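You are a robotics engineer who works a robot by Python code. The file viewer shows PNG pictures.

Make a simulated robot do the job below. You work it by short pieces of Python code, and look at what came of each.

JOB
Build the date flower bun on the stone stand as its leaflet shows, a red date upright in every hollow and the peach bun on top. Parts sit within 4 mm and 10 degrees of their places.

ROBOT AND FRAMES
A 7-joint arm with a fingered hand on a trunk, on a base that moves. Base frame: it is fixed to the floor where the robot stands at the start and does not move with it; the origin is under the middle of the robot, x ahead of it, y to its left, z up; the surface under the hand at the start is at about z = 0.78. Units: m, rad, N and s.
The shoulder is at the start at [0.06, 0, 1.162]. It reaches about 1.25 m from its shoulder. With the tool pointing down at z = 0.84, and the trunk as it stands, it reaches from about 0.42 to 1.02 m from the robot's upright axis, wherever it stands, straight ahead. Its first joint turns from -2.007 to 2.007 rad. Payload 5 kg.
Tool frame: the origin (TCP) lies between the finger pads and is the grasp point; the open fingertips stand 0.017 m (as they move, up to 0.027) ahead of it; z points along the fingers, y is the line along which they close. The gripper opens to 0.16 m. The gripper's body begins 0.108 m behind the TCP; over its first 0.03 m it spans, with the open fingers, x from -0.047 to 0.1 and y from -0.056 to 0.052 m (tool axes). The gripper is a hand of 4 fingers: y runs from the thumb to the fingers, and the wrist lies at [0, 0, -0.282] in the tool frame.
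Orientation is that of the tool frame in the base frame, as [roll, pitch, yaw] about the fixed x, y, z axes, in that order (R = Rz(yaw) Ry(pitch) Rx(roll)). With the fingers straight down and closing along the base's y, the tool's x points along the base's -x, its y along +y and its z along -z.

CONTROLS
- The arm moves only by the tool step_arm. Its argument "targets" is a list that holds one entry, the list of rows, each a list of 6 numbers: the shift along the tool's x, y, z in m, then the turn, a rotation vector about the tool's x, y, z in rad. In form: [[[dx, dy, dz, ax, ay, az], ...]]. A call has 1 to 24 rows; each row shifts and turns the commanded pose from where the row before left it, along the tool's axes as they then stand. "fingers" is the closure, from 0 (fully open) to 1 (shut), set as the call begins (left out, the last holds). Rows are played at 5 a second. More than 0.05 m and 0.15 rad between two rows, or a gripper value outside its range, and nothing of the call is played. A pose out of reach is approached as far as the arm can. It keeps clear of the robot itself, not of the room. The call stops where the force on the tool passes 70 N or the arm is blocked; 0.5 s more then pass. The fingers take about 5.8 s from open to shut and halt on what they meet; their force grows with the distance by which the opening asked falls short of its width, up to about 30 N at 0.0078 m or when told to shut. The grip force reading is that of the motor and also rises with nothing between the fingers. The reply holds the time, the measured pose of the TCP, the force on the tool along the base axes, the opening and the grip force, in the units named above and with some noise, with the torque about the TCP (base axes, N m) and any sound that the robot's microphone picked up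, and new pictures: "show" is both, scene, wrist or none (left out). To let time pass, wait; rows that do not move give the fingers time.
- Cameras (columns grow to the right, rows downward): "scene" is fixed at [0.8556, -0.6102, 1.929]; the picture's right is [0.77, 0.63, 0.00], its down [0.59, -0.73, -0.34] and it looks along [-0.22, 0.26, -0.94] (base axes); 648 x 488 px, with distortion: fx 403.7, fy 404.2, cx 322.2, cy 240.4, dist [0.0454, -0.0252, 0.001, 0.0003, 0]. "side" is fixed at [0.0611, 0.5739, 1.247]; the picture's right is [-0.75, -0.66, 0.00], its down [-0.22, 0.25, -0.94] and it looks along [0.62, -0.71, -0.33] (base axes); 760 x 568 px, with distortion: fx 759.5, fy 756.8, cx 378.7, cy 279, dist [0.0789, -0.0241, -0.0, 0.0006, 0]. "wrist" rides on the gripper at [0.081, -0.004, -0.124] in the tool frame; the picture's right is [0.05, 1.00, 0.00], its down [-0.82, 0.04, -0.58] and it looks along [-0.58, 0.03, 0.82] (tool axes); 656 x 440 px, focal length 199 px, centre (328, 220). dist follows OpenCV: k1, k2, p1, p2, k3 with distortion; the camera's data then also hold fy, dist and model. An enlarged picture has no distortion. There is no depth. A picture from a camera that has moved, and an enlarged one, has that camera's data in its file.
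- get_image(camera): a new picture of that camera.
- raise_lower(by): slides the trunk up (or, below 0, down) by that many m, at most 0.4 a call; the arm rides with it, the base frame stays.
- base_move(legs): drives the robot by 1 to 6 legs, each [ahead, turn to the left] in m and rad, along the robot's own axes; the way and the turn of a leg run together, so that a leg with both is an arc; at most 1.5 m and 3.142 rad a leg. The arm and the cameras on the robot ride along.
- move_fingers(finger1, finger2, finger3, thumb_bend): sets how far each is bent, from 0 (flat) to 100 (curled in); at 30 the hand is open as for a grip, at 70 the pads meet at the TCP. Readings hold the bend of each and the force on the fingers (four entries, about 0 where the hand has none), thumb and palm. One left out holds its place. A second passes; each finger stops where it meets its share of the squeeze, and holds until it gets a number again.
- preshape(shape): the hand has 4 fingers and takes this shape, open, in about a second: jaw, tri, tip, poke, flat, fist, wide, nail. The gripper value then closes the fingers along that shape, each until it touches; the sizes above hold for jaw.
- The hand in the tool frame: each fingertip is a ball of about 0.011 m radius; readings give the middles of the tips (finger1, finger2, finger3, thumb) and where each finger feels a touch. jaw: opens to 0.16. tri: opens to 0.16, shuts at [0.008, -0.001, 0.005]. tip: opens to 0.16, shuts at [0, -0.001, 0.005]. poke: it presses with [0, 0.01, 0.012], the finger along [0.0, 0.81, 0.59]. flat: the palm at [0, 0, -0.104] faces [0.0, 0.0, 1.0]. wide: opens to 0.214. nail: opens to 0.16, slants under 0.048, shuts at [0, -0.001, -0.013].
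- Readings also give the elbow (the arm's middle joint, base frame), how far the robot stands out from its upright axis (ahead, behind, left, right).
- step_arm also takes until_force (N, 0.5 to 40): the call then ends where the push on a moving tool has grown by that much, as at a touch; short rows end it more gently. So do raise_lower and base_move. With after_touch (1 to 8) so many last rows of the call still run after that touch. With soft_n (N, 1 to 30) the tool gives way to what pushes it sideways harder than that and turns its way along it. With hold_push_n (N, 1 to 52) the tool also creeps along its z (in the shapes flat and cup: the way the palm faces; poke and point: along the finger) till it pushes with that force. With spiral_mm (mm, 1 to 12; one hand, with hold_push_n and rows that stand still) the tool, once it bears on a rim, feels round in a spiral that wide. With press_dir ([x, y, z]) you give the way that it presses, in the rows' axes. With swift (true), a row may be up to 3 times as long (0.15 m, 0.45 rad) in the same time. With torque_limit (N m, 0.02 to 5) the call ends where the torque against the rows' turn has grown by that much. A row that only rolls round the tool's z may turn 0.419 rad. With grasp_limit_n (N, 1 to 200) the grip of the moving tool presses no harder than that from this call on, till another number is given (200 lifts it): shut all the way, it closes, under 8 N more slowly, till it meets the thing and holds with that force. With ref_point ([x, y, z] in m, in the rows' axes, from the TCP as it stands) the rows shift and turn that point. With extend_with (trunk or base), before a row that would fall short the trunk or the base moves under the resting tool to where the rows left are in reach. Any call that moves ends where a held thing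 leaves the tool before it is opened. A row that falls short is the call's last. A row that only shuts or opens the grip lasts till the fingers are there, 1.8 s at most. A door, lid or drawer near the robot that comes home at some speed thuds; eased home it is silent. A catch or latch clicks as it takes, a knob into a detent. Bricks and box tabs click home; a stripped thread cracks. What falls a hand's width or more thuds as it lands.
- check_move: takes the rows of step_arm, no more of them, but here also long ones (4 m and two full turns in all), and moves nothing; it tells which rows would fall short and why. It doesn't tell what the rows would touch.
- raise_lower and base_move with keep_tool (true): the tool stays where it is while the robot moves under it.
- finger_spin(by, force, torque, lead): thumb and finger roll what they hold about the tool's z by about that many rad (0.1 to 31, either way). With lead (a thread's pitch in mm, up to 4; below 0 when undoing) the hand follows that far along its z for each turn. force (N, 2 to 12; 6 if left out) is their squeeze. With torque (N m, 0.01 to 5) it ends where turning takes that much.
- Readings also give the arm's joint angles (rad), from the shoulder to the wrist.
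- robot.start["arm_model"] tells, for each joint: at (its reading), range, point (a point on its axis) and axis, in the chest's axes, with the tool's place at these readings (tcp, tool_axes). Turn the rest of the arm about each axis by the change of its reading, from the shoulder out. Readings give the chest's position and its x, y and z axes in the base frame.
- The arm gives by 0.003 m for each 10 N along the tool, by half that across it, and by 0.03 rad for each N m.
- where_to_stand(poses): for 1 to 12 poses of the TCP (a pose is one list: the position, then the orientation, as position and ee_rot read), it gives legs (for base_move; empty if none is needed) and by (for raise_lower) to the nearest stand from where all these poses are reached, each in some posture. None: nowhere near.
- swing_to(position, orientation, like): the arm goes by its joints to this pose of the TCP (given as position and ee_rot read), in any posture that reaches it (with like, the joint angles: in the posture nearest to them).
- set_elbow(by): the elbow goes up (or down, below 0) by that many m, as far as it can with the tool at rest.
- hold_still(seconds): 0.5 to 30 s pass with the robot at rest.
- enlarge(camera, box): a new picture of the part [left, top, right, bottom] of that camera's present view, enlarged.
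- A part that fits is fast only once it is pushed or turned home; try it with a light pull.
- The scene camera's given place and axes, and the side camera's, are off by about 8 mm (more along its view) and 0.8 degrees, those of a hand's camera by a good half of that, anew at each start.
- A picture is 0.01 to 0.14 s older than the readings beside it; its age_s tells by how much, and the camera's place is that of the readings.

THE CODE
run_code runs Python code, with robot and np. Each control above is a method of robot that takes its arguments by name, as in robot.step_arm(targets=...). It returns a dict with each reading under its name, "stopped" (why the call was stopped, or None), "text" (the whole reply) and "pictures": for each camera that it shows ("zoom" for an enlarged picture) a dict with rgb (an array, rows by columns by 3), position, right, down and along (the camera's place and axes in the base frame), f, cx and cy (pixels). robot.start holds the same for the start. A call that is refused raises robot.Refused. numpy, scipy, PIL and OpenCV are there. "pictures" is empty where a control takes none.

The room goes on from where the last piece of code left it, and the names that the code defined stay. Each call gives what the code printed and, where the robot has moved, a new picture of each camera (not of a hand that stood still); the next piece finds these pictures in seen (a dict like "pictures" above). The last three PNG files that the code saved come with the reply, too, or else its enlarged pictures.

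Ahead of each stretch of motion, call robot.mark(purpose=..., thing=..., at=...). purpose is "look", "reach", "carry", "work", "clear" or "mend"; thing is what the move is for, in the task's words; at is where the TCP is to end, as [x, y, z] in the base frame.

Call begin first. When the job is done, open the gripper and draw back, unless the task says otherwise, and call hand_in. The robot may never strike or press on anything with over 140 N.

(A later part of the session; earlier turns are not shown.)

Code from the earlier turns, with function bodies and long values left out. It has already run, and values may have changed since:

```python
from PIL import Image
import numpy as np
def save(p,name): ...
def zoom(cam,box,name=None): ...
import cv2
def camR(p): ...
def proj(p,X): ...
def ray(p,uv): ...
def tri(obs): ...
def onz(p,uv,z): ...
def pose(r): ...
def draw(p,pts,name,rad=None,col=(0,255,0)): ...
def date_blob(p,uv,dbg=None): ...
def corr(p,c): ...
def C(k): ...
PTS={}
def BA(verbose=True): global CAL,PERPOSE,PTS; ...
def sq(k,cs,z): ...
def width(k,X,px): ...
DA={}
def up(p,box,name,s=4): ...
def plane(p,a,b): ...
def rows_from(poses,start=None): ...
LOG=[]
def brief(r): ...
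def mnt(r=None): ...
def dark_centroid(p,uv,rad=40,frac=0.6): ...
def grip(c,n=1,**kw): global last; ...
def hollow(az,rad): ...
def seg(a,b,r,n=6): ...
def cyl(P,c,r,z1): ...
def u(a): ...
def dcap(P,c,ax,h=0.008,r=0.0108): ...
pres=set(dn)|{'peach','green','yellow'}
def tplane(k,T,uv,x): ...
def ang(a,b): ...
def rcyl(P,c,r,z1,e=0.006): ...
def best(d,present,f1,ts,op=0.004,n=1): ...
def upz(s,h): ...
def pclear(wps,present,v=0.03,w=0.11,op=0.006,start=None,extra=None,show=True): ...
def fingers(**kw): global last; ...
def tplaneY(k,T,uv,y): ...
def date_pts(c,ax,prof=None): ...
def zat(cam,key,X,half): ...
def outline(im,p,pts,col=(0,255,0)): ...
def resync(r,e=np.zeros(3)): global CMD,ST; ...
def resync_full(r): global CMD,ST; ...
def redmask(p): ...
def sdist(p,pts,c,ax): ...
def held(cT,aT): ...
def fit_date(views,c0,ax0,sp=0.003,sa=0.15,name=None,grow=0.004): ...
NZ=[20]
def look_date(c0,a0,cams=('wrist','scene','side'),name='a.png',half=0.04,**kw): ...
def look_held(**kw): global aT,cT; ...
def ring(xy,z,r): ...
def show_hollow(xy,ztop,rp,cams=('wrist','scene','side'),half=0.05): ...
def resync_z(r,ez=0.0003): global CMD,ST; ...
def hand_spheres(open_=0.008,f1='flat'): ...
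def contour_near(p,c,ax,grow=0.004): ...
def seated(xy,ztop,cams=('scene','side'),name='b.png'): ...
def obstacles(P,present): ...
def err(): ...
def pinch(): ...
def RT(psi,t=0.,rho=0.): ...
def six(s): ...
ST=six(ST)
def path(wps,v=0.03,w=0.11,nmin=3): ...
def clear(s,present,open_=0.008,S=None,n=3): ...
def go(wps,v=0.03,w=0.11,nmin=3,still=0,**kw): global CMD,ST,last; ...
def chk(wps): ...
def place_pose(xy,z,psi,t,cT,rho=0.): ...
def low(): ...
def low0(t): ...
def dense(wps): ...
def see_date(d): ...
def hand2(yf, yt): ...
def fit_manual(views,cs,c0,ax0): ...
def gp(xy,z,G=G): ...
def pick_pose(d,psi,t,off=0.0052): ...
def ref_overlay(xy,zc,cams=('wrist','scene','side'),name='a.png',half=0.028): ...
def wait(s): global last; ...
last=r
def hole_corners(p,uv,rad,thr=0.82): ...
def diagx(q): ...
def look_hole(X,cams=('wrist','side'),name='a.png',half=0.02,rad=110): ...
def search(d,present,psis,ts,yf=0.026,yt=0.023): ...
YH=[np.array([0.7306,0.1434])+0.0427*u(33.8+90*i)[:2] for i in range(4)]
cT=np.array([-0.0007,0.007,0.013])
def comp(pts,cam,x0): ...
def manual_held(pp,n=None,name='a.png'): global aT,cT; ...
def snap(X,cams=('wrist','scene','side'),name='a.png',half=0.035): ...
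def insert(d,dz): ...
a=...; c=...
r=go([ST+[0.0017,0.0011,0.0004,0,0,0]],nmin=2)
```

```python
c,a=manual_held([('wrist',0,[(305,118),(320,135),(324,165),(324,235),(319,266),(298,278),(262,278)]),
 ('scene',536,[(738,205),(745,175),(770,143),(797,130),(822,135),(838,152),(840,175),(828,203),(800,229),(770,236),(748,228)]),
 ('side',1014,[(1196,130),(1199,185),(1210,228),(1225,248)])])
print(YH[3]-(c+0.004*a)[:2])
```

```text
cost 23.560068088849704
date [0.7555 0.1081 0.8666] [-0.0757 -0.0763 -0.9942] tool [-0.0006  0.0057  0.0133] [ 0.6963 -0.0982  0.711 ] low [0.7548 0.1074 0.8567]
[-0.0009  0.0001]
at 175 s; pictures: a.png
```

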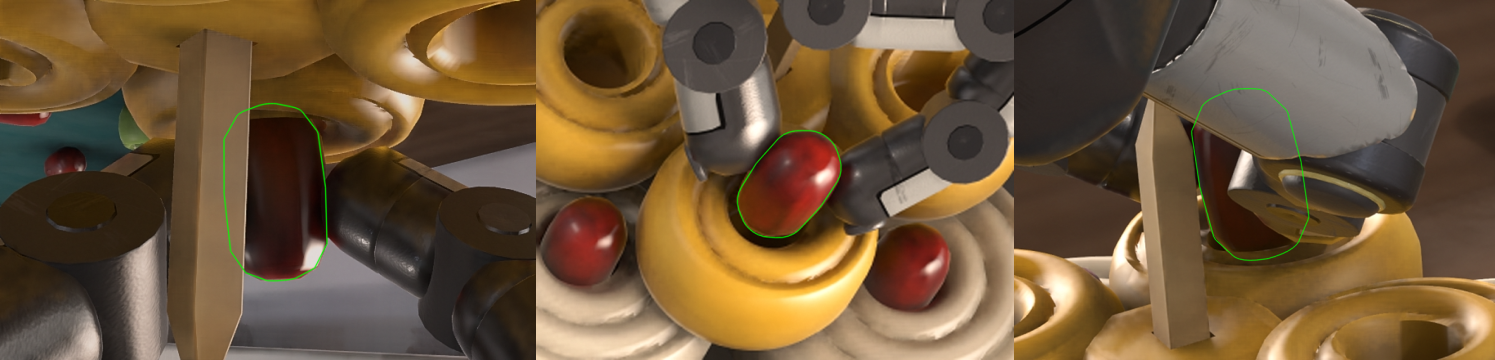

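```python
robot.mark(purpose='clear',thing='red date',at=[float(ST[0]),float(ST[1]),0.935])
r=fingers(finger2=58,thumb_bend=61); print(r.get('touch'))
ref_overlay(YH[3],0.853)
```

```text
stop None t 176.2 pos [0.7467, 0.1158, 0.8754] err [ 1.3 -0.4  0.7] rerr [-0.02 -0.07 -0.04]
  F [0.1, 1.1, -0.4] T [0.0, -0.01, 0.0] gap 0.1436 grip 0.0 ff [0.0, 0.0, 0.1, 0.2, 0.0, 0.1] q [-0.606, 0.904, -0.19, 1.712, -0.906, 0.899, 0.845]
  tips [[0.0303, 0.1252, -0.0153], [-0.0001, 0.0345, 0.0064], [-0.0293, -0.0253, -0.0537], [0.0003, -0.0298, 0.0042]] [2.0, 58.0, 100.0, 61.0]
None
at 176 s; pictures: scene, wrist, side, a.png
```

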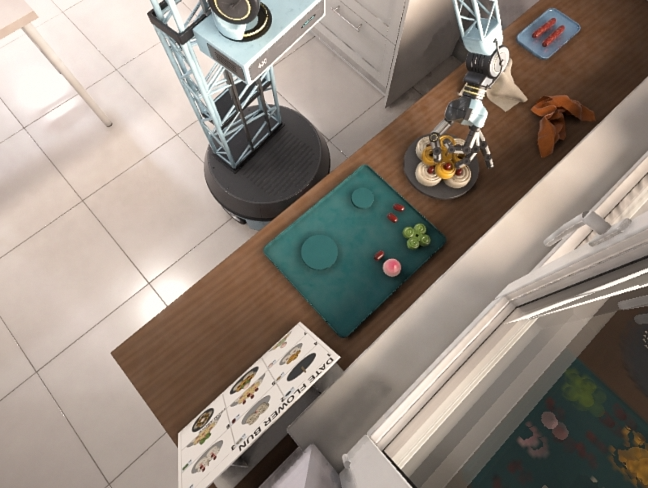

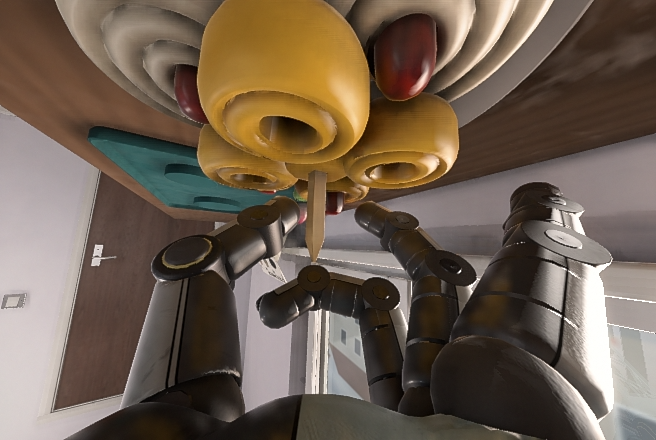

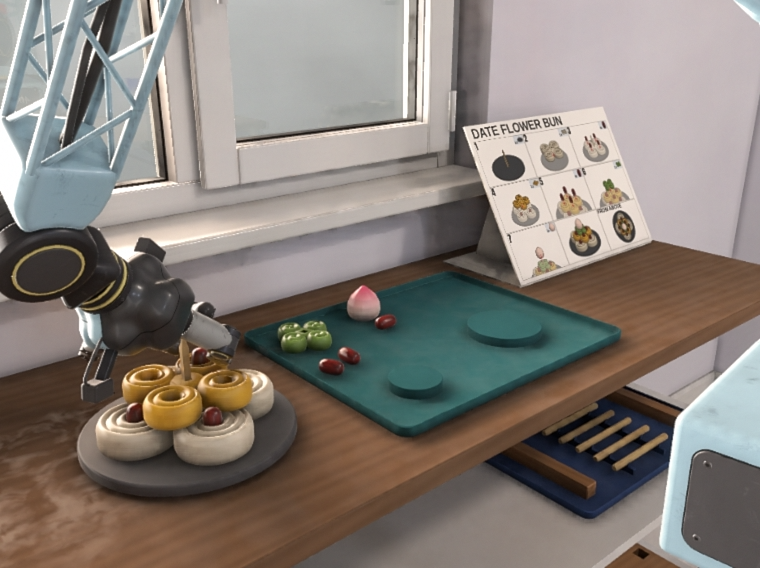

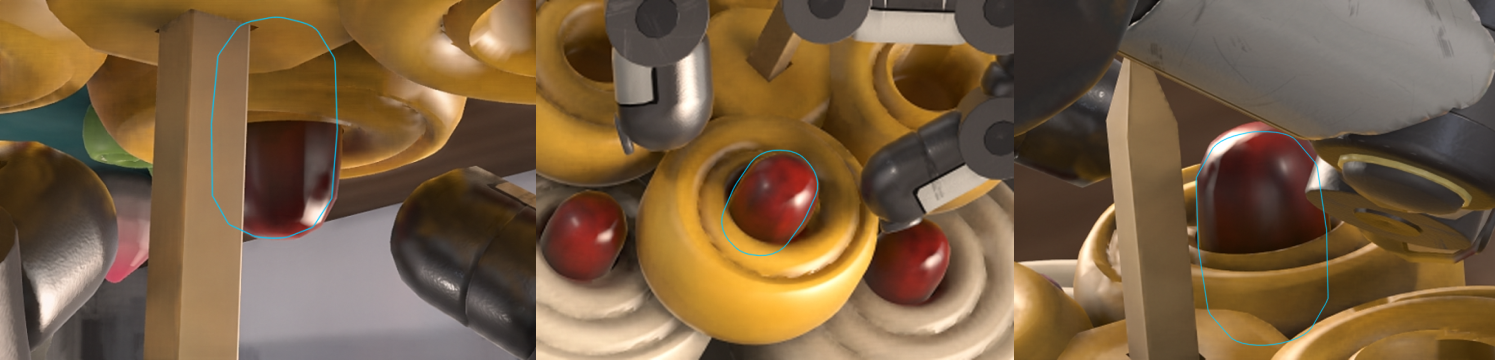

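```python
pres.add('Y3'); YTOP=0.857
c,a=look_date(PTS['d5'],u(DA['d5']),cams=('scene','side'),name='b.png'); print(c-PTS['d5'],np.degrees(np.arctan2(a[1],a[0])))
D5=PTS['d5'].copy(); S=hand2(0.03,0.024); out=[]
for dx in (-0.02,-0.03,-0.04,-0.05):
    for dy in (-0.04,-0.03,-0.02,0,0.02):
        for ang_ in (81,70):
            PTS['d5']=D5+[dx,dy,0]; cl=clear(pick_pose('d5',ang_,42,0.006),pres-{'d5'},S=S,n=2)
            if cl[0][1]>=8: out.append((round(np.hypot(dx,dy),3),dx,dy,ang_,cl))
PTS['d5']=D5
for o in sorted(out)[:6]: print(o)
e5=np.r_[(D5-RT(-8.6)@[0,0.002,0])[:2],0.8065,-8.6,0,0]
print(clear(e5,pres-{'d5'},S=hand2(0.0345,0.031),n=3))
print([(psi,)+[q for q in clear(place_pose(YH[2],0.8545,psi,-47,low0(42),0),pres,S=hand2(0.03,0.026),n=3) if q[0]!='Y' or q[1]<-2][0] for psi in range(40,170,10)])
```

```text
view offsets [-0.1 -0.1 -0.1  0. ]
[ 0.0001 -0.0002  0.0001] 79.93798065975913
(np.float64(0.028), -0.02, -0.02, 70, [('peach', 19), ('riser', 22)])
(np.float64(0.028), -0.02, -0.02, 81, [('peach', 11), ('riser', 27)])
(np.float64(0.03), -0.03, 0, 70, [('peach', 15), ('riser', 24)])
(np.float64(0.036), -0.03, -0.02, 70, [('riser', 16), ('peach', 27)])
(np.float64(0.036), -0.03, -0.02, 81, [('peach', 17), ('riser', 20)])
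(np.float64(0.036), -0.02, -0.03, 70, [('riser', 19), ('peach', 25)])
[('peach', 25), ('green', 35), ('d2', 60)]
[(40, 'Y3', 8), (50, 'Y3', 5), (60, 'Y3', 5), (70, 'Y3', 7), (80, 'skewer', 1), (90, 'skewer', -6), (100, 'skewer', -13), (110, 'skewer', -10), (120, 'skewer', -3), (130, 'skewer', 2), (140, 'skewer', 7), (150, 'skewer', 12), (160, 'skewer', 16)]
at 176 s; pictures: b.png
```

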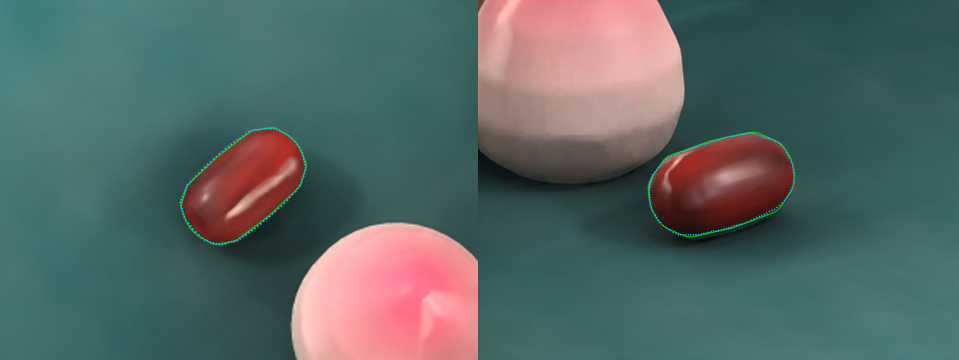

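```python
DA['d5']=80.5
e5=np.r_[(D5-RT(-9.5)@[0,0.003,0])[:2],0.8068,-9.5,0,0]
w=[upz(ST,0.045),(0.745,0.05,0.95,92,-34,0),(0.755,-0.20,0.885,3,-3,0),upz(e5,0.03)]
m=pclear(w,pres,v=0.036,w=0.125,op=0.01); m=pclear(w[1:],pres,v=0.036,w=0.125,op=0.01,start=w[0])
PP=path([ST]+w,0.036,0.125); rr=chk(PP[-24:])
if m>=7 and 'every row is in reach' in rr['text']:
    robot.mark(purpose='reach',thing='red date',at=[float(v) for v in e5[:3]])
    r=go(w,v=0.036,w=0.125); print(r['fingertips'],r['bend'],r['elbow'])
    c,a=see_date('d5')
```

```text
clear [('Y3', (5, 0.02)), ('Y', (7, 0.02)), ('skewer', (16, 0.02)), ('d5', (18, 1.0)), ('W0', (22, 0.02)), ('W3', (22, 0.02))] rows 22
clear [('d5', (18, 1.0)), ('peach', (30, 1.0)), ('skewer', (31, 0.03)), ('Y3', (38, 0.03)), ('Y', (49, 0.03)), ('green', (49, 1.0))] rows 21
every row is in reach

stop None t 181.1 pos [0.7616, -0.2297, 0.838] err [ 0.1 -2.1  1.2] rerr [ 0.41  0.16 -0.13]
  F [0.1, 1.1, -0.3] T [0.01, -0.03, -0.03] gap 0.1444 grip 0.0 ff [0.0, 0.0, 0.0, 0.1, 0.0, 0.0] q [0.183, 0.89, -0.199, 1.571, 0.244, 0.709, 1.243]
[[0.0303, 0.1252, -0.0153], [-0.0002, 0.0362, 0.0054], [-0.0293, -0.0253, -0.0537], [-0.0008, -0.0304, 0.0042]] [2.0, 57.0, 100.0, 61.0] [0.4635, -0.0808, 1.4434]
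view offsets [-0.4 -0.3  0.   0.   0.5 -0.2]
d5 [ 0.0007 -0.0001 -0.0004] 79.98867073676301
at 181 s; pictures: scene, wrist, side, a.png
```

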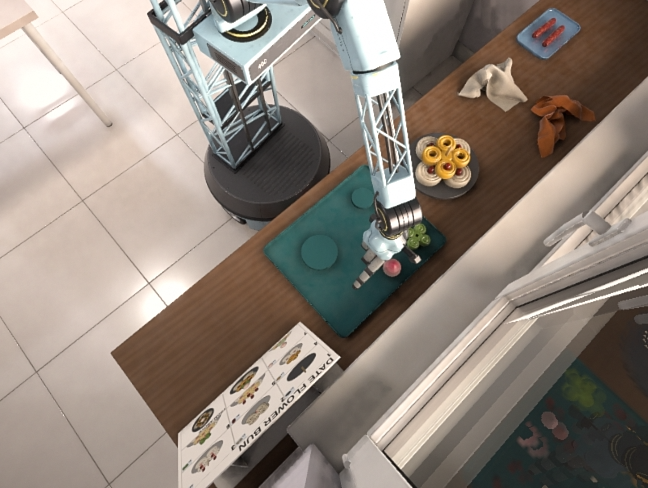

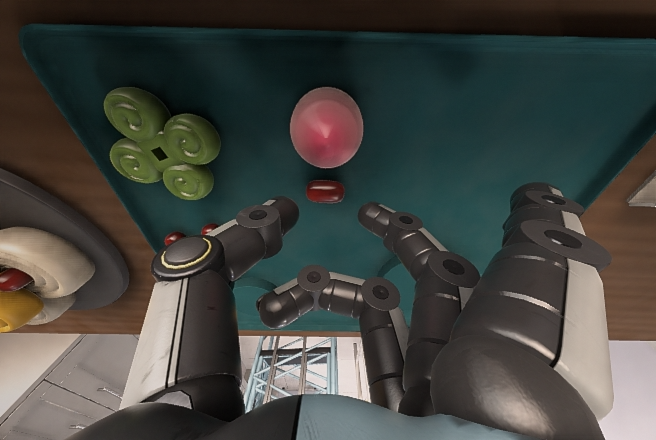

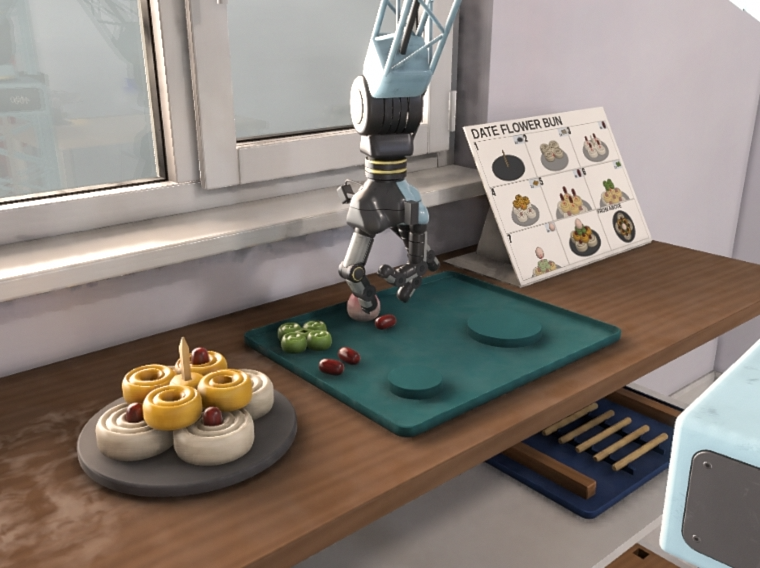

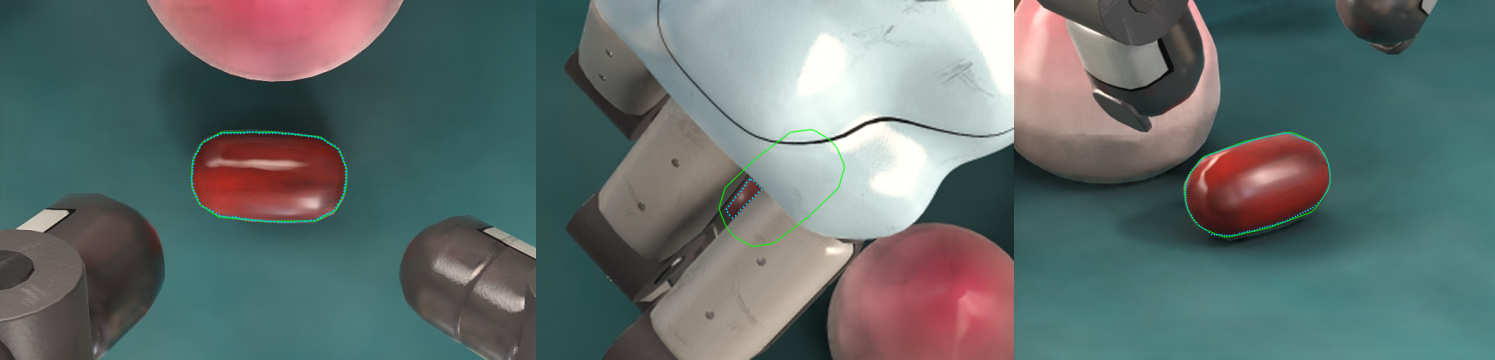

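```python
s=e5+[0,0.0012,0,0,0,0]
r=go([upz(s,0.012),s],v=0.006,until_force=2.5); print(r.get('touch'))
if r['stopped']: resync_z(r)
else: r=fingers(finger2=63.5,thumb_bend=67); print(r.get('touch'))
snap(D5,cams=('wrist','side'))
```

```text
stop None t 183.2 pos [0.7612, -0.2265, 0.8085] err [-0.3 -0.1  1.7] rerr [ 0.28  0.07 -0.13]
  F [0.3, -0.2, -0.9] T [-0.04, -0.01, -0.01] gap 0.1444 grip 0.1 ff [0.1, 0.1, 0.1, 0.0, 0.0, 0.0] q [0.185, 0.93, -0.19, 1.569, 0.255, 0.67, 1.237]
None
stop None t 184.5 pos [0.7615, -0.2261, 0.8086] err [0.  0.3 1.8] rerr [ 0.28  0.07 -0.13]
  F [0.0, 1.5, 1.8] T [0.0, 0.01, -0.02] gap 0.1322 grip 5.4 ff [0.0, 5.5, 0.0, 0.0, 6.4, 0.0] q [0.183, 0.93, -0.19, 1.569, 0.255, 0.67, 1.237]
  tips [[0.0303, 0.1252, -0.0153], [0.0001, 0.0342, 0.0078], [-0.0293, -0.0253, -0.0537], [0.0006, -0.0181, 0.0047]] [2.0, 58.0, 100.0, 67.0]
[None, [0.0003, 0.0261, 0.0095], None, [-0.0006, -0.0077, 0.005]]
at 185 s; pictures: scene, wrist, side, a.png
```

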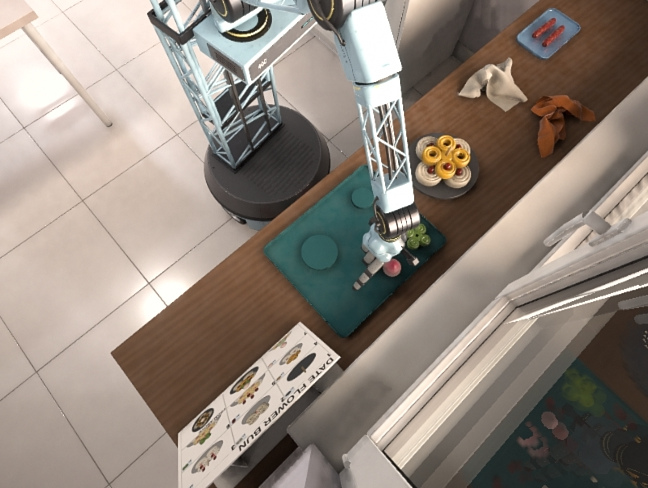

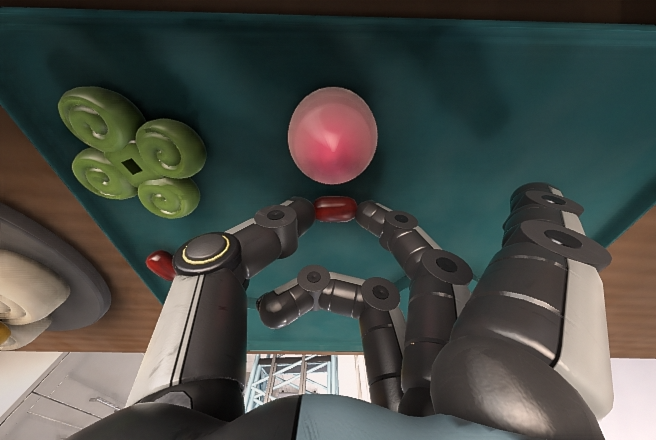

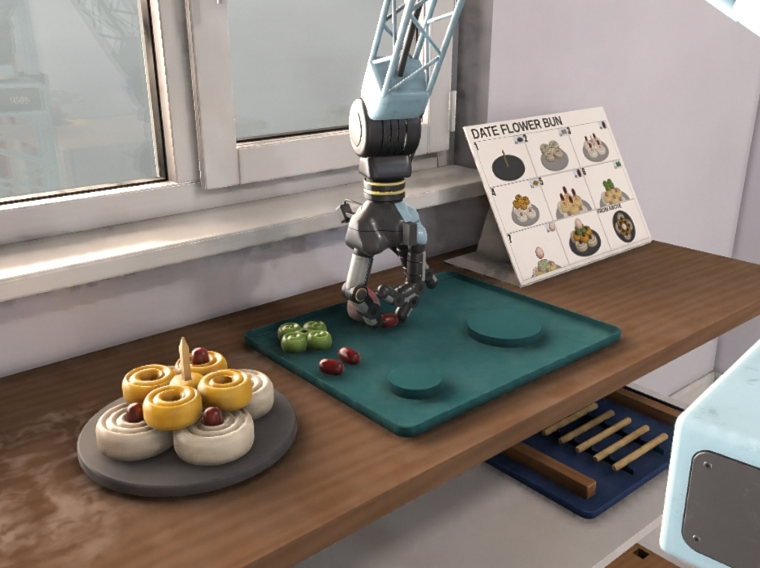

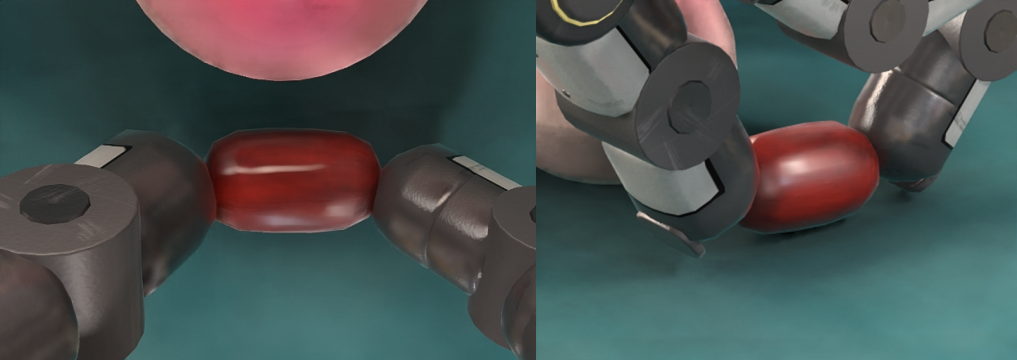

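```python
s=ST.copy(); t=s+[-0.031,-0.008,0,-10,0,0]
robot.mark(purpose='carry',thing='red date, away from the peach bun',at=[float(v) for v in t[:3]])
r=go([s+[-0.004,-0.001,0.004,-1,0,0],t+[0.004,0.001,0.004,1,0,0],t],v=0.008,w=0.06); print(r['fingertips'],r.get('touch'))
if r['stopped']: resync_z(r)
else:
    robot.mark(purpose='clear',thing='red date',at=[float(t[0]),float(t[1]),0.84])
    r=fingers(finger2=56,thumb_bend=65); print(r.get('touch'))
P,R=pose(last); c,a=look_date(np.r_[(P+R@[0,0.009,0])[:2],0.796],u(70),cams=('wrist','side')); print(c,np.degrees(np.arctan2(a[1],a[0])))
```

```text
stop None t 186.3 pos [0.7317, -0.2355, 0.8074] err [ 1.2 -1.1  0.6] rerr [0.04 0.23 0.02]
  F [0.6, 1.3, 0.1] T [0.01, -0.01, 0.04] gap 0.1304 grip 5.7 ff [0.0, 5.6, 0.0, 0.0, 6.3, 0.0] q [0.173, 0.901, -0.23, 1.651, 0.305, 0.628, 1.34]
[[0.0303, 0.1252, -0.0153], [-0.0001, 0.0361, 0.0085], [-0.0293, -0.0253, -0.0537], [0.0001, -0.0157, 0.0028]] [None, [-0.0002, 0.0279, 0.0091], None, [-0.0001, -0.0068, 0.0046]]
stop None t 187.5 pos [0.7304, -0.2351, 0.8082] err [-0.1 -0.7  1.4] rerr [0.04 0.23 0.13]
  F [0.5, -0.4, 0.5] T [0.01, -0.03, 0.0] gap 0.1364 grip 0.0 ff [0.0, 0.1, 0.0, 0.1, 0.1, 0.0] q [0.173, 0.901, -0.23, 1.651, 0.305, 0.628, 1.34]
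  tips [[0.0303, 0.1252, -0.0153], [0.0001, 0.0369, 0.0069], [-0.0293, -0.0253, -0.0537], [-0.0001, -0.0225, 0.004]] [2.0, 56.0, 100.0, 65.0]
None
view offsets [-0.4 -0.4  0.2 -0.8]
[ 0.7296 -0.2428  0.7946] 70.61441566114502
at 187 s; pictures: scene, wrist, side, a.png
```

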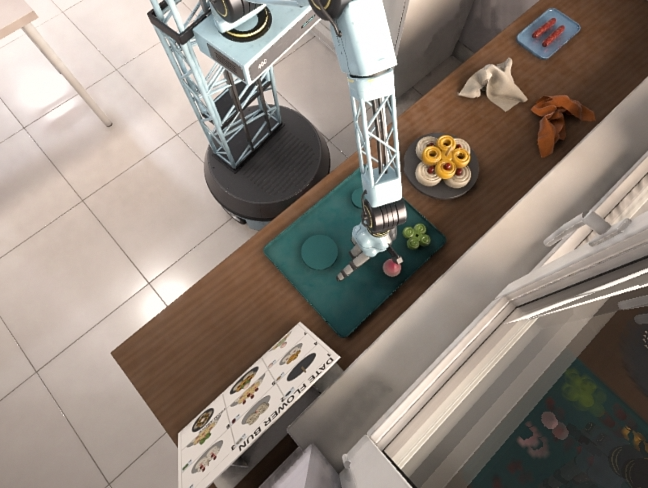

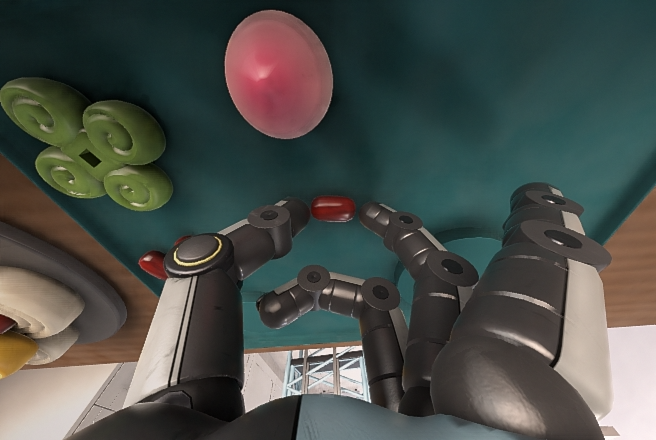

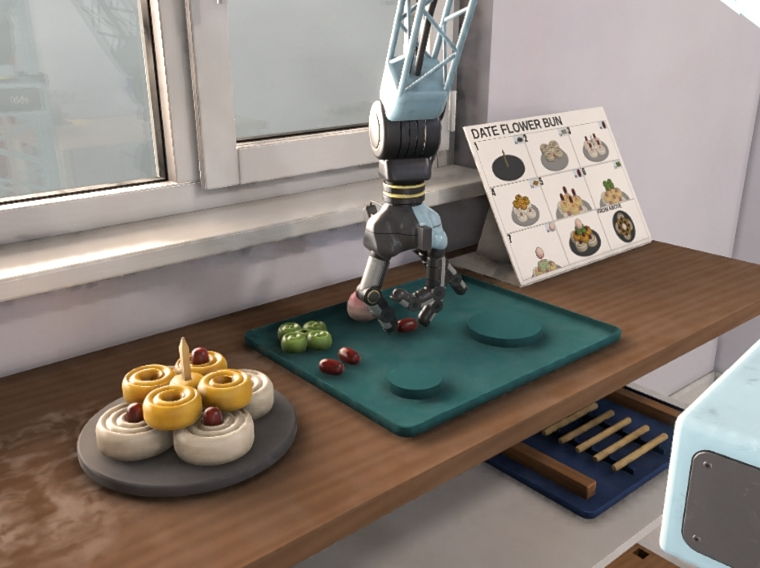

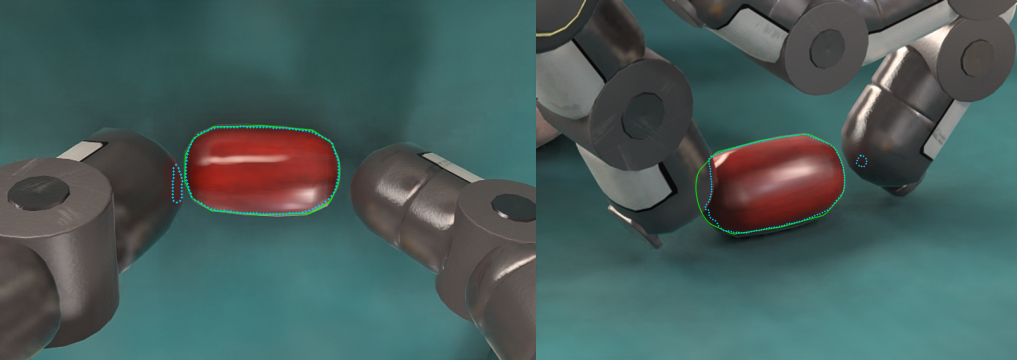

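```python
PTS['d5']=np.r_[c[:2],0.7961]; DA['d5']=70.6
p5=pick_pose('d5',70.6,41,0.0062)
w=[ST+[0,-0.0005,0.025,0,0,0],np.r_[p5[:2],0.85,30,24,0],upz(p5,0.03)]
m=pclear(w[1:],pres,v=0.02,w=0.12,op=0.012,start=w[0]); print(clear(p5,pres-{'d5'},S=hand2(0.03,0.024)))
rr=chk(path([ST]+w,0.02,0.12)[-24:])
if m>=7 and 'every row is in reach' in rr['text']:
    robot.mark(purpose='reach',thing='red date',at=[float(v) for v in p5[:3]])
    r=go(w,v=0.02,w=0.12); r=fingers(finger2=61.5)
    c,a=see_date('d5')
```

```text
clear [('d5', (13, 0.03)), ('peach', (30, 0.97)), ('riser', (45, 1.0)), ('green', (59, 0.03)), ('rim', (60, 0.97)), ('d2', (67, 0.03))] rows 17
[('riser', 19), ('peach', 22), ('rim', 31)]
every row is in reach

stop None t 191.4 pos [0.7235, -0.2515, 0.8356] err [-0.6 -0.6  0.1] rerr [-0.11 -0.22  0.06]
  F [0.2, 0.1, -0.3] T [-0.02, 0.04, 0.03] gap 0.1369 grip 0.1 ff [0.1, 0.0, 0.0, 0.0, 0.0, 0.0] q [1.117, 1.169, 0.78, 1.555, -0.038, 0.815, -0.284]
stop None t 192.5 pos [0.7233, -0.2515, 0.8357] err [-0.8 -0.6  0.2] rerr [-0.04 -0.2  -0.24]
  F [0.7, 1.0, -0.6] T [0.01, -0.04, -0.03] gap 0.1369 grip 0.1 ff [0.0, 0.0, 0.0, 0.1, 0.1, 0.0] q [1.117, 1.169, 0.778, 1.555, -0.038, 0.813, -0.283]
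  tips [[0.0303, 0.1252, -0.0153], [-0.0001, 0.0288, 0.007], [-0.0293, -0.0253, -0.0537], [0.0002, -0.0235, 0.0038]] [2.0, 61.0, 100.0, 65.0]
view offsets [ 1.   0.  -0.3 -0.8  0.2  0.5]
d5 [-0.0002  0.0004  0.    ] 70.77573557147069
at 192 s; pictures: scene, wrist, side, a.png
```

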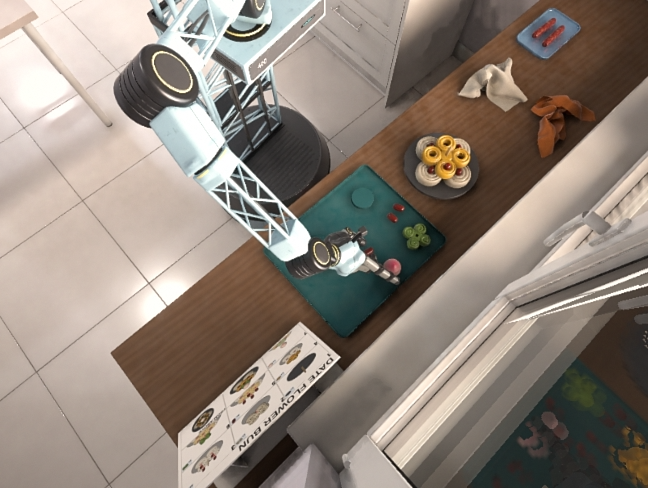

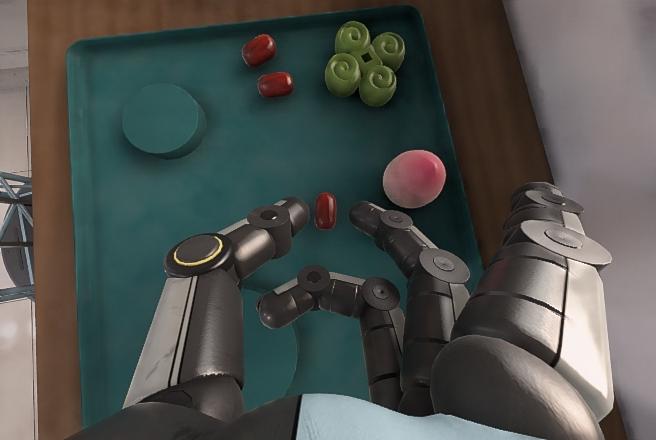

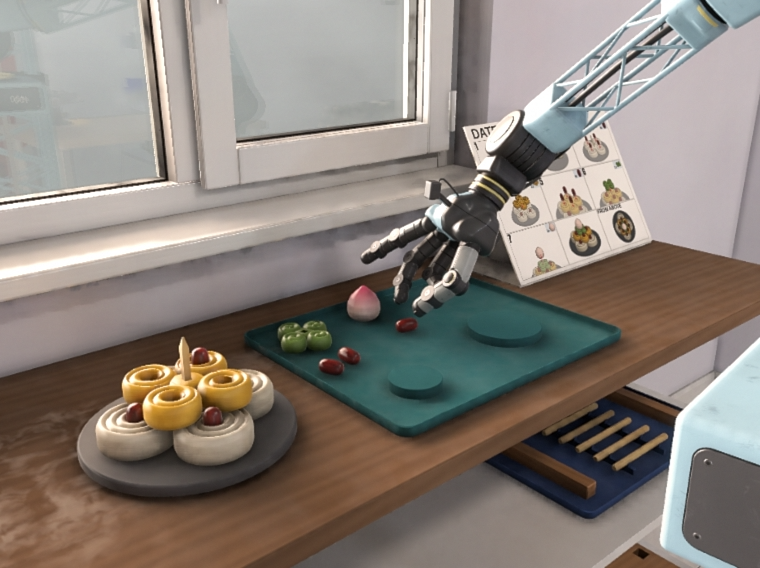

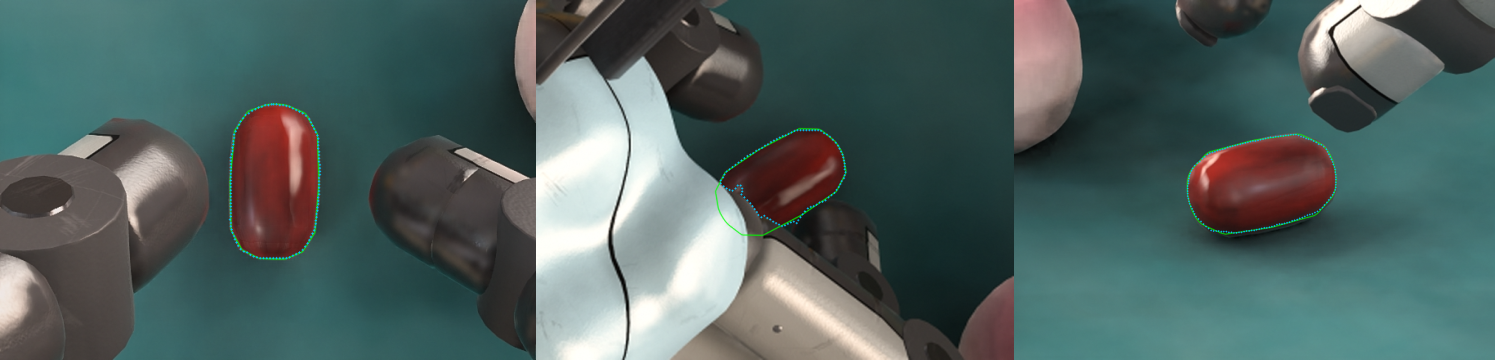

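```python
import inspect
print(ST, p5, err())
print({k:v for k,v in last.items() if k not in ('pictures','text')})
```

```text
[ 0.7241 -0.2509  0.8355 70.6    41.      0.    ] [ 0.7241 -0.2509  0.8055 70.6    41.      0.    ] [-0.0008 -0.0006  0.0002]
{'stopped': None, 'time_s': 192.5, 'position': [0.7233, -0.2515, 0.8357], 'ee_rot': [3.137, -0.716, 1.231], 'wrist_force': [0.7, 1.0, -0.6], 'mean force': [-0.02, -0.06, -0.3], 'wrist_torque': [0.01, -0.04, -0.03], 'finger_gap': 0.1369, 'grip_force': 0.1, 'shape': 'fingers', 'bend': [2.0, 61.0, 100.0, 65.0], 'finger forces': [0.0, 0.0, 0.0, 0.1, 0.1, 0.0], 'fingertips': [[0.0303, 0.1252, -0.0153], [-0.0001, 0.0288, 0.007], [-0.0293, -0.0253, -0.0537], [0.0002, -0.0235, 0.0038]], 'joint angles': [1.117, 1.169, 0.778, 1.555, -0.038, 0.813, -0.283], 'elbow': [0.2949, -0.411, 1.3281], 'trunk travel left (down, up)': [-0.517, 0.473], 'robot x, y, heading': [-0.001, -0.002, 0.002], 'stands out': [0.862, 0.31, 0.35, 0.514], 'chest position': [0.0005, 0.0012, 1.1619], 'chest axes': [[1.0, 0.0, -0.0001], [0.0, 1.0, 0.0002], [0.0001, -0.0002, 1.0]]}
at 192 s; pictures: none, as the robot has not moved
```

```python
r=go([upz(p5,0.012),upz(p5,-0.0006)],v=0.006,until_force=2.5)
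if r['stopped']: resync_z(r,0.0)
print(err())
r=fingers(finger2=68,thumb_bend=70)
r=wait(1.0)
print(r['fingertips'],r['bend'],r['finger forces'],r.get('touch'))
snap(PTS['d5'])
```

```text
stop None t 194.3 pos [0.7225, -0.2534, 0.8054] err [-1.6 -2.5  0.5] rerr [-0.01 -0.11 -0.17]
  F [-0.6, 0.3, 0.0] T [0.02, -0.01, 0.0] gap 0.1369 grip 0.1 ff [0.1, 0.0, 0.1, 0.0, 0.0, 0.0] q [1.112, 1.216, 0.771, 1.538, -0.065, 0.794, -0.29]
[-0.0016 -0.0025  0.0005]
stop None t 195.6 pos [0.7224, -0.2534, 0.8058] err [-1.7 -2.5  0.9] rerr [-0.04 -0.2  -0.24]
  F [-0.8, -0.9, 0.7] T [-0.02, 0.0, 0.03] gap 0.1278 grip 3.7 ff [0.0, 3.3, 0.0, 0.1, 4.2, 0.0] q [1.112, 1.216, 0.771, 1.538, -0.065, 0.794, -0.29]
  tips [[0.0303, 0.1252, -0.0153], [-0.0002, 0.0243, 0.008], [-0.0293, -0.0253, -0.0537], [0.0001, -0.0126, 0.0047]] [2.0, 63.0, 100.0, 70.0]
stop None t 196.6 pos [0.7225, -0.2533, 0.8057] err [-1.6 -2.4  0.8] rerr [-0.01 -0.11 -0.17]
  F [-1.0, -0.2, 1.6] T [0.05, -0.01, -0.01] gap 0.1263 grip 4.6 ff [0.0, 4.5, 0.1, 0.0, 4.9, 0.0] q [1.112, 1.216, 0.771, 1.538, -0.065, 0.794, -0.29]
  tips [[0.0303, 0.1252, -0.0153], [0.0005, 0.0246, 0.0091], [-0.0293, -0.0253, -0.0537], [0.0, -0.0123, 0.004]] [2.0, 62.0, 100.0, 70.0] [None, [-0.0015, 0.0174, 0.0096], None, [-0.0026, -0.0031, 0.0085]]
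[[0.0303, 0.1252, -0.0153], [0.0005, 0.0246, 0.0091], [-0.0293, -0.0253, -0.0537], [0.0, -0.0123, 0.004]] [2.0, 62.0, 100.0, 70.0] [0.0, 4.5, 0.1, 0.0, 4.9, 0.0] [None, [-0.0015, 0.0174, 0.0096], None, [-0.0026, -0.0031, 0.0085]]
at 197 s; pictures: scene, wrist, side, a.png
```

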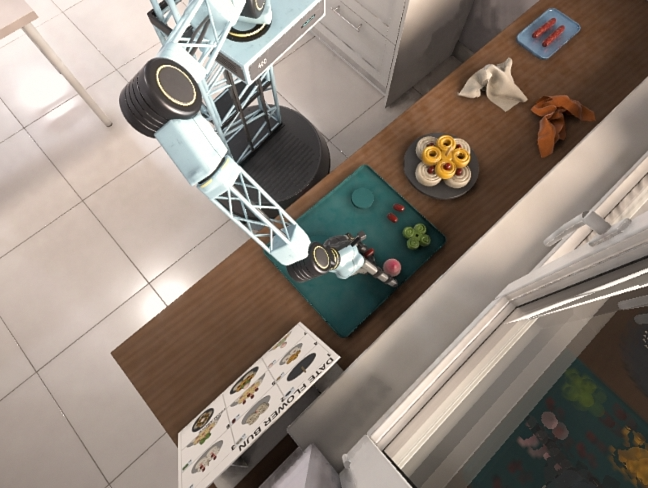

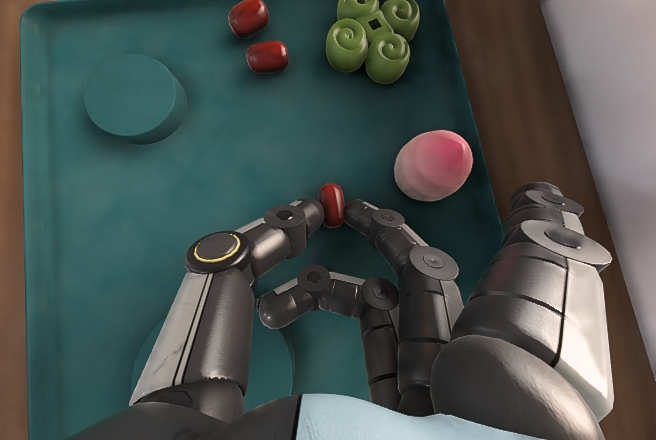

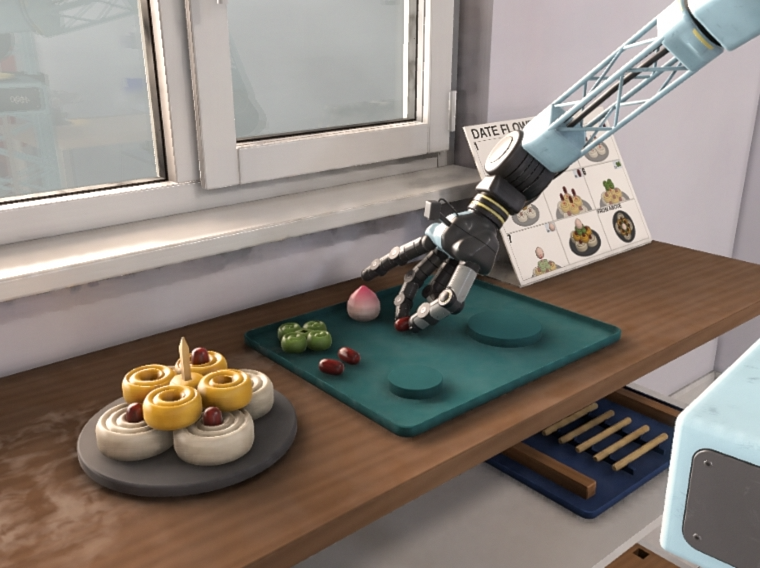

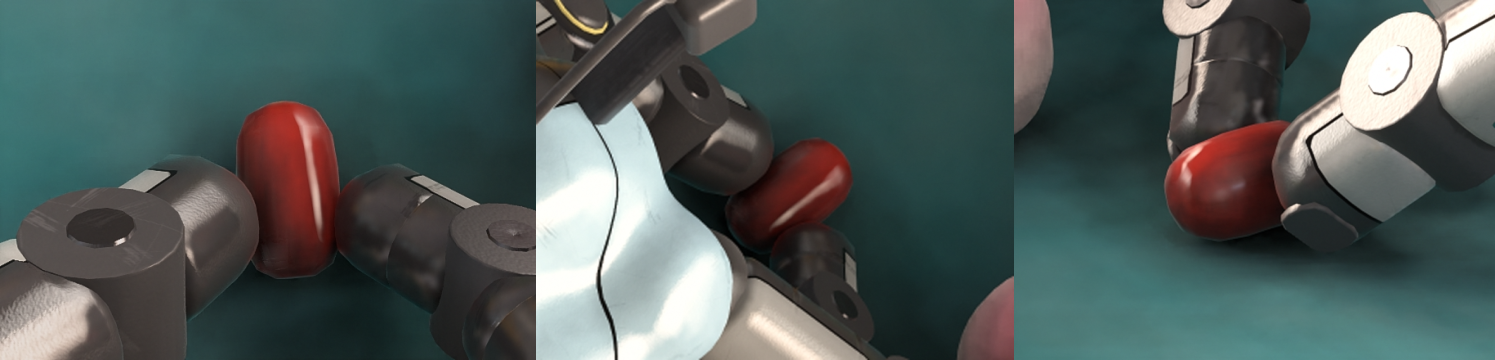

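```python
P,R=pose(last); cT=R.T@(PTS['d5']-P); aT=R.T@u(70.6); print(cT,aT)
c,a=look_held()
```

```text
[0.003  0.0032 0.0153] [ 0.7544 -0.0029  0.6564]
view offsets [ 0.2  0.9  0.4 -0.7 -0.3 -0.3]
date [ 0.7328 -0.2441  0.7961] [ 0.2183  0.9759 -0.0063] in tool [0.0028 0.0066 0.0153] [ 0.7449 -0.1212  0.6561] lower end [ 0.7359 -0.2304  0.796 ]
at 197 s; pictures: a.png
```

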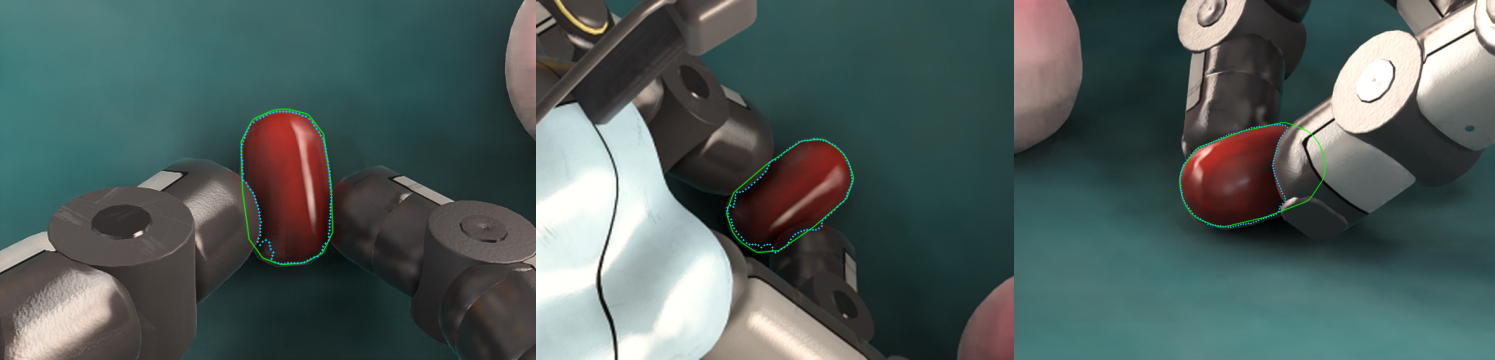

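```python
pres.discard('d5')
for psi in (50,60,68,75):
  for rho in (-1,-4,-7,4):
    R_=RT(psi,-48.6,rho); a=R_@aT
    s=place_pose(YH[2],0.853,psi,-48.6,low(),rho)
    print(psi,rho,'tilt',np.degrees(np.arccos(-a[2])).round(1),clear(s,pres,S=hand2(0.0246,0.0123),n=4),clear(s,pres,S=hand2(0.033,0.026),n=3))
```

```text
50 -1 tilt 6.0 [('Y', 5), ('Y3', 8), ('skewer', 14), ('W2', 22)] [('Y3', 6), ('Y', 6), ('skewer', 14)]
50 -4 tilt 3.0 [('Y', 4), ('Y3', 10), ('skewer', 14), ('W2', 21)] [('Y', 5), ('Y3', 8), ('skewer', 15)]
50 -7 tilt 0.0 [('Y', 3), ('skewer', 12), ('Y3', 13), ('W2', 19)] [('Y', 4), ('Y3', 11), ('W2', 15)]
50 4 tilt 11.0 [('Y3', 3), ('Y', 4), ('skewer', 13), ('W3', 23)] [('Y3', 1), ('Y', 3), ('skewer', 13)]
60 -1 tilt 6.0 [('Y', 5), ('Y3', 8), ('skewer', 9), ('W2', 22)] [('Y3', 5), ('Y', 6), ('skewer', 13)]
60 -4 tilt 3.0 [('Y', 4), ('skewer', 7), ('Y3', 11), ('W2', 21)] [('Y', 5), ('Y3', 8), ('skewer', 14)]
60 -7 tilt 0.0 [('Y', 3), ('skewer', 5), ('Y3', 13), ('W2', 19)] [('Y', 4), ('skewer', 11), ('Y3', 11)]
60 4 tilt 11.0 [('Y3', 4), ('Y', 4), ('skewer', 12), ('W', 16)] [('Y3', 1), ('Y', 3), ('skewer', 12)]
68 -1 tilt 6.0 [('skewer', 3), ('Y', 5), ('Y3', 10), ('W2', 22)] [('Y3', 6), ('Y', 6), ('skewer', 10)]
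68 -4 tilt 3.0 [('skewer', 1), ('Y', 4), ('Y3', 13), ('W2', 21)] [('Y', 5), ('skewer', 8), ('Y3', 9)]
68 -7 tilt 0.0 [('skewer', -1), ('Y', 3), ('Y3', 15), ('W2', 20)] [('Y', 4), ('skewer', 5), ('Y3', 11)]
68 4 tilt 11.0 [('Y', 4), ('skewer', 6), ('Y3', 6), ('W', 14)] [('Y3', 2), ('Y', 3), ('skewer', 11)]
75 -1 tilt 6.0 [('skewer', -2), ('Y', 5), ('Y3', 13), ('W0', 23)] [('skewer', 5), ('Y', 6), ('Y3', 8)]
75 -4 tilt 3.0 [('skewer', -4), ('Y', 4), ('Y3', 16), ('W2', 22)] [('skewer', 3), ('Y', 5), ('Y3', 11)]
75 -7 tilt 0.0 [('skewer', -6), ('Y', 3), ('Y3', 18), ('W2', 21)] [('skewer', 1), ('Y', 4), ('Y3', 13)]
75 4 tilt 11.0 [('skewer', 1), ('Y', 4), ('Y3', 9), ('W', 13)] [('Y', 3), ('Y3', 4), ('skewer', 7)]
at 197 s; pictures: none, as the robot has not moved
```

```python
h=place_pose(YH[2],0.870,54,-48.6,low(),-4.5)
wps=[upz(ST,0.025),np.r_[0.72,-0.20,0.90,68,25,0],np.r_[0.705,-0.03,0.95,62,-20,-2],upz(h,0.05),h]
print(h)
pclear(wps,pres,v=0.035,w=0.11,op=0.002,extra=held(cT,aT))
S=path([ST]+wps,0.035,0.11); print(len(S)); chk(S[-24:])
print([ (np.round(l[0],3)) for l in LOG[-22:]])
```

```text
[  0.695    0.1315   0.8936  54.     -48.6     -4.5   ]
clear [('Y', (8, 1.0)), ('skewer', (11, 1.0)), ('riser', (22, 0.03)), ('peach', (25, 0.03)), ('Y3', (27, 1.0)), ('W2', (33, 1.0))] rows 20
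20
every row is in reach

[array([ 0.693, -0.218,  0.804, 42.   , 40.   ,  0.   ]), array([  0.718,   0.097,   0.867,  75.   , -50.   ,  -1.   ]), array([  0.717,   0.097,   0.845,  75.   , -50.   ,  -1.   ]), array([  0.713,   0.089,   0.941,  73.   , -40.   ,   0.   ]), array([ 0.603, -0.117,  0.875, 32.06 ,  0.   ,  0.   ]), array([ 0.603, -0.117,  0.862, 32.06 , -0.   ,  0.   ]), array([ 0.603, -0.117,  0.844, 32.06 ,  0.   ,  0.   ]), array([ 0.603, -0.117,  0.82 , 32.06 ,  0.   ,  0.   ]), array([ 0.721,  0.143,  0.942, 29.5  ,  0.   ,  0.   ]), array([ 0.722,  0.142,  0.85 , 28.5  ,  0.   ,  0.   ]), array([ 0.722,  0.142,  0.846, 28.5  ,  0.   ,  0.   ]), array([ 0.722,  0.142,  0.94 , 28.5  ,  0.   ,  0.   ]), array([ 0.698, -0.166,  0.835,  4.   , 42.   ,  0.   ]), array([ 0.699, -0.166,  0.805,  3.   , 42.   ,  0.   ]), array([  0.744,   0.115,   0.89 , 110.   , -47.   ,   0.   ]), array([  0.744,   0.115,   0.868, 110.   , -47.   ,   0.   ]), array([  0.745,   0.116,   0.875, 110.   , -47.   ,   0.   ]), array([ 0.761, -0.228,  0.837, -9.5  , -0.   ,  0.   ]), array([ 0.761, -0.226,  0.807, -9.5  ,  0.   ,  0.   ]), array([  0.73 ,  -0.234,   0.807, -19.5  ,   0.   ,   0.   ]), array([ 0.724, -0.251,  0.836, 70.6  , 41.   ,  0.   ]), array([ 0.724, -0.251,  0.805, 70.6  , 41.   ,  0.   ])]
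at 197 s; pictures: scene, wrist, side
```

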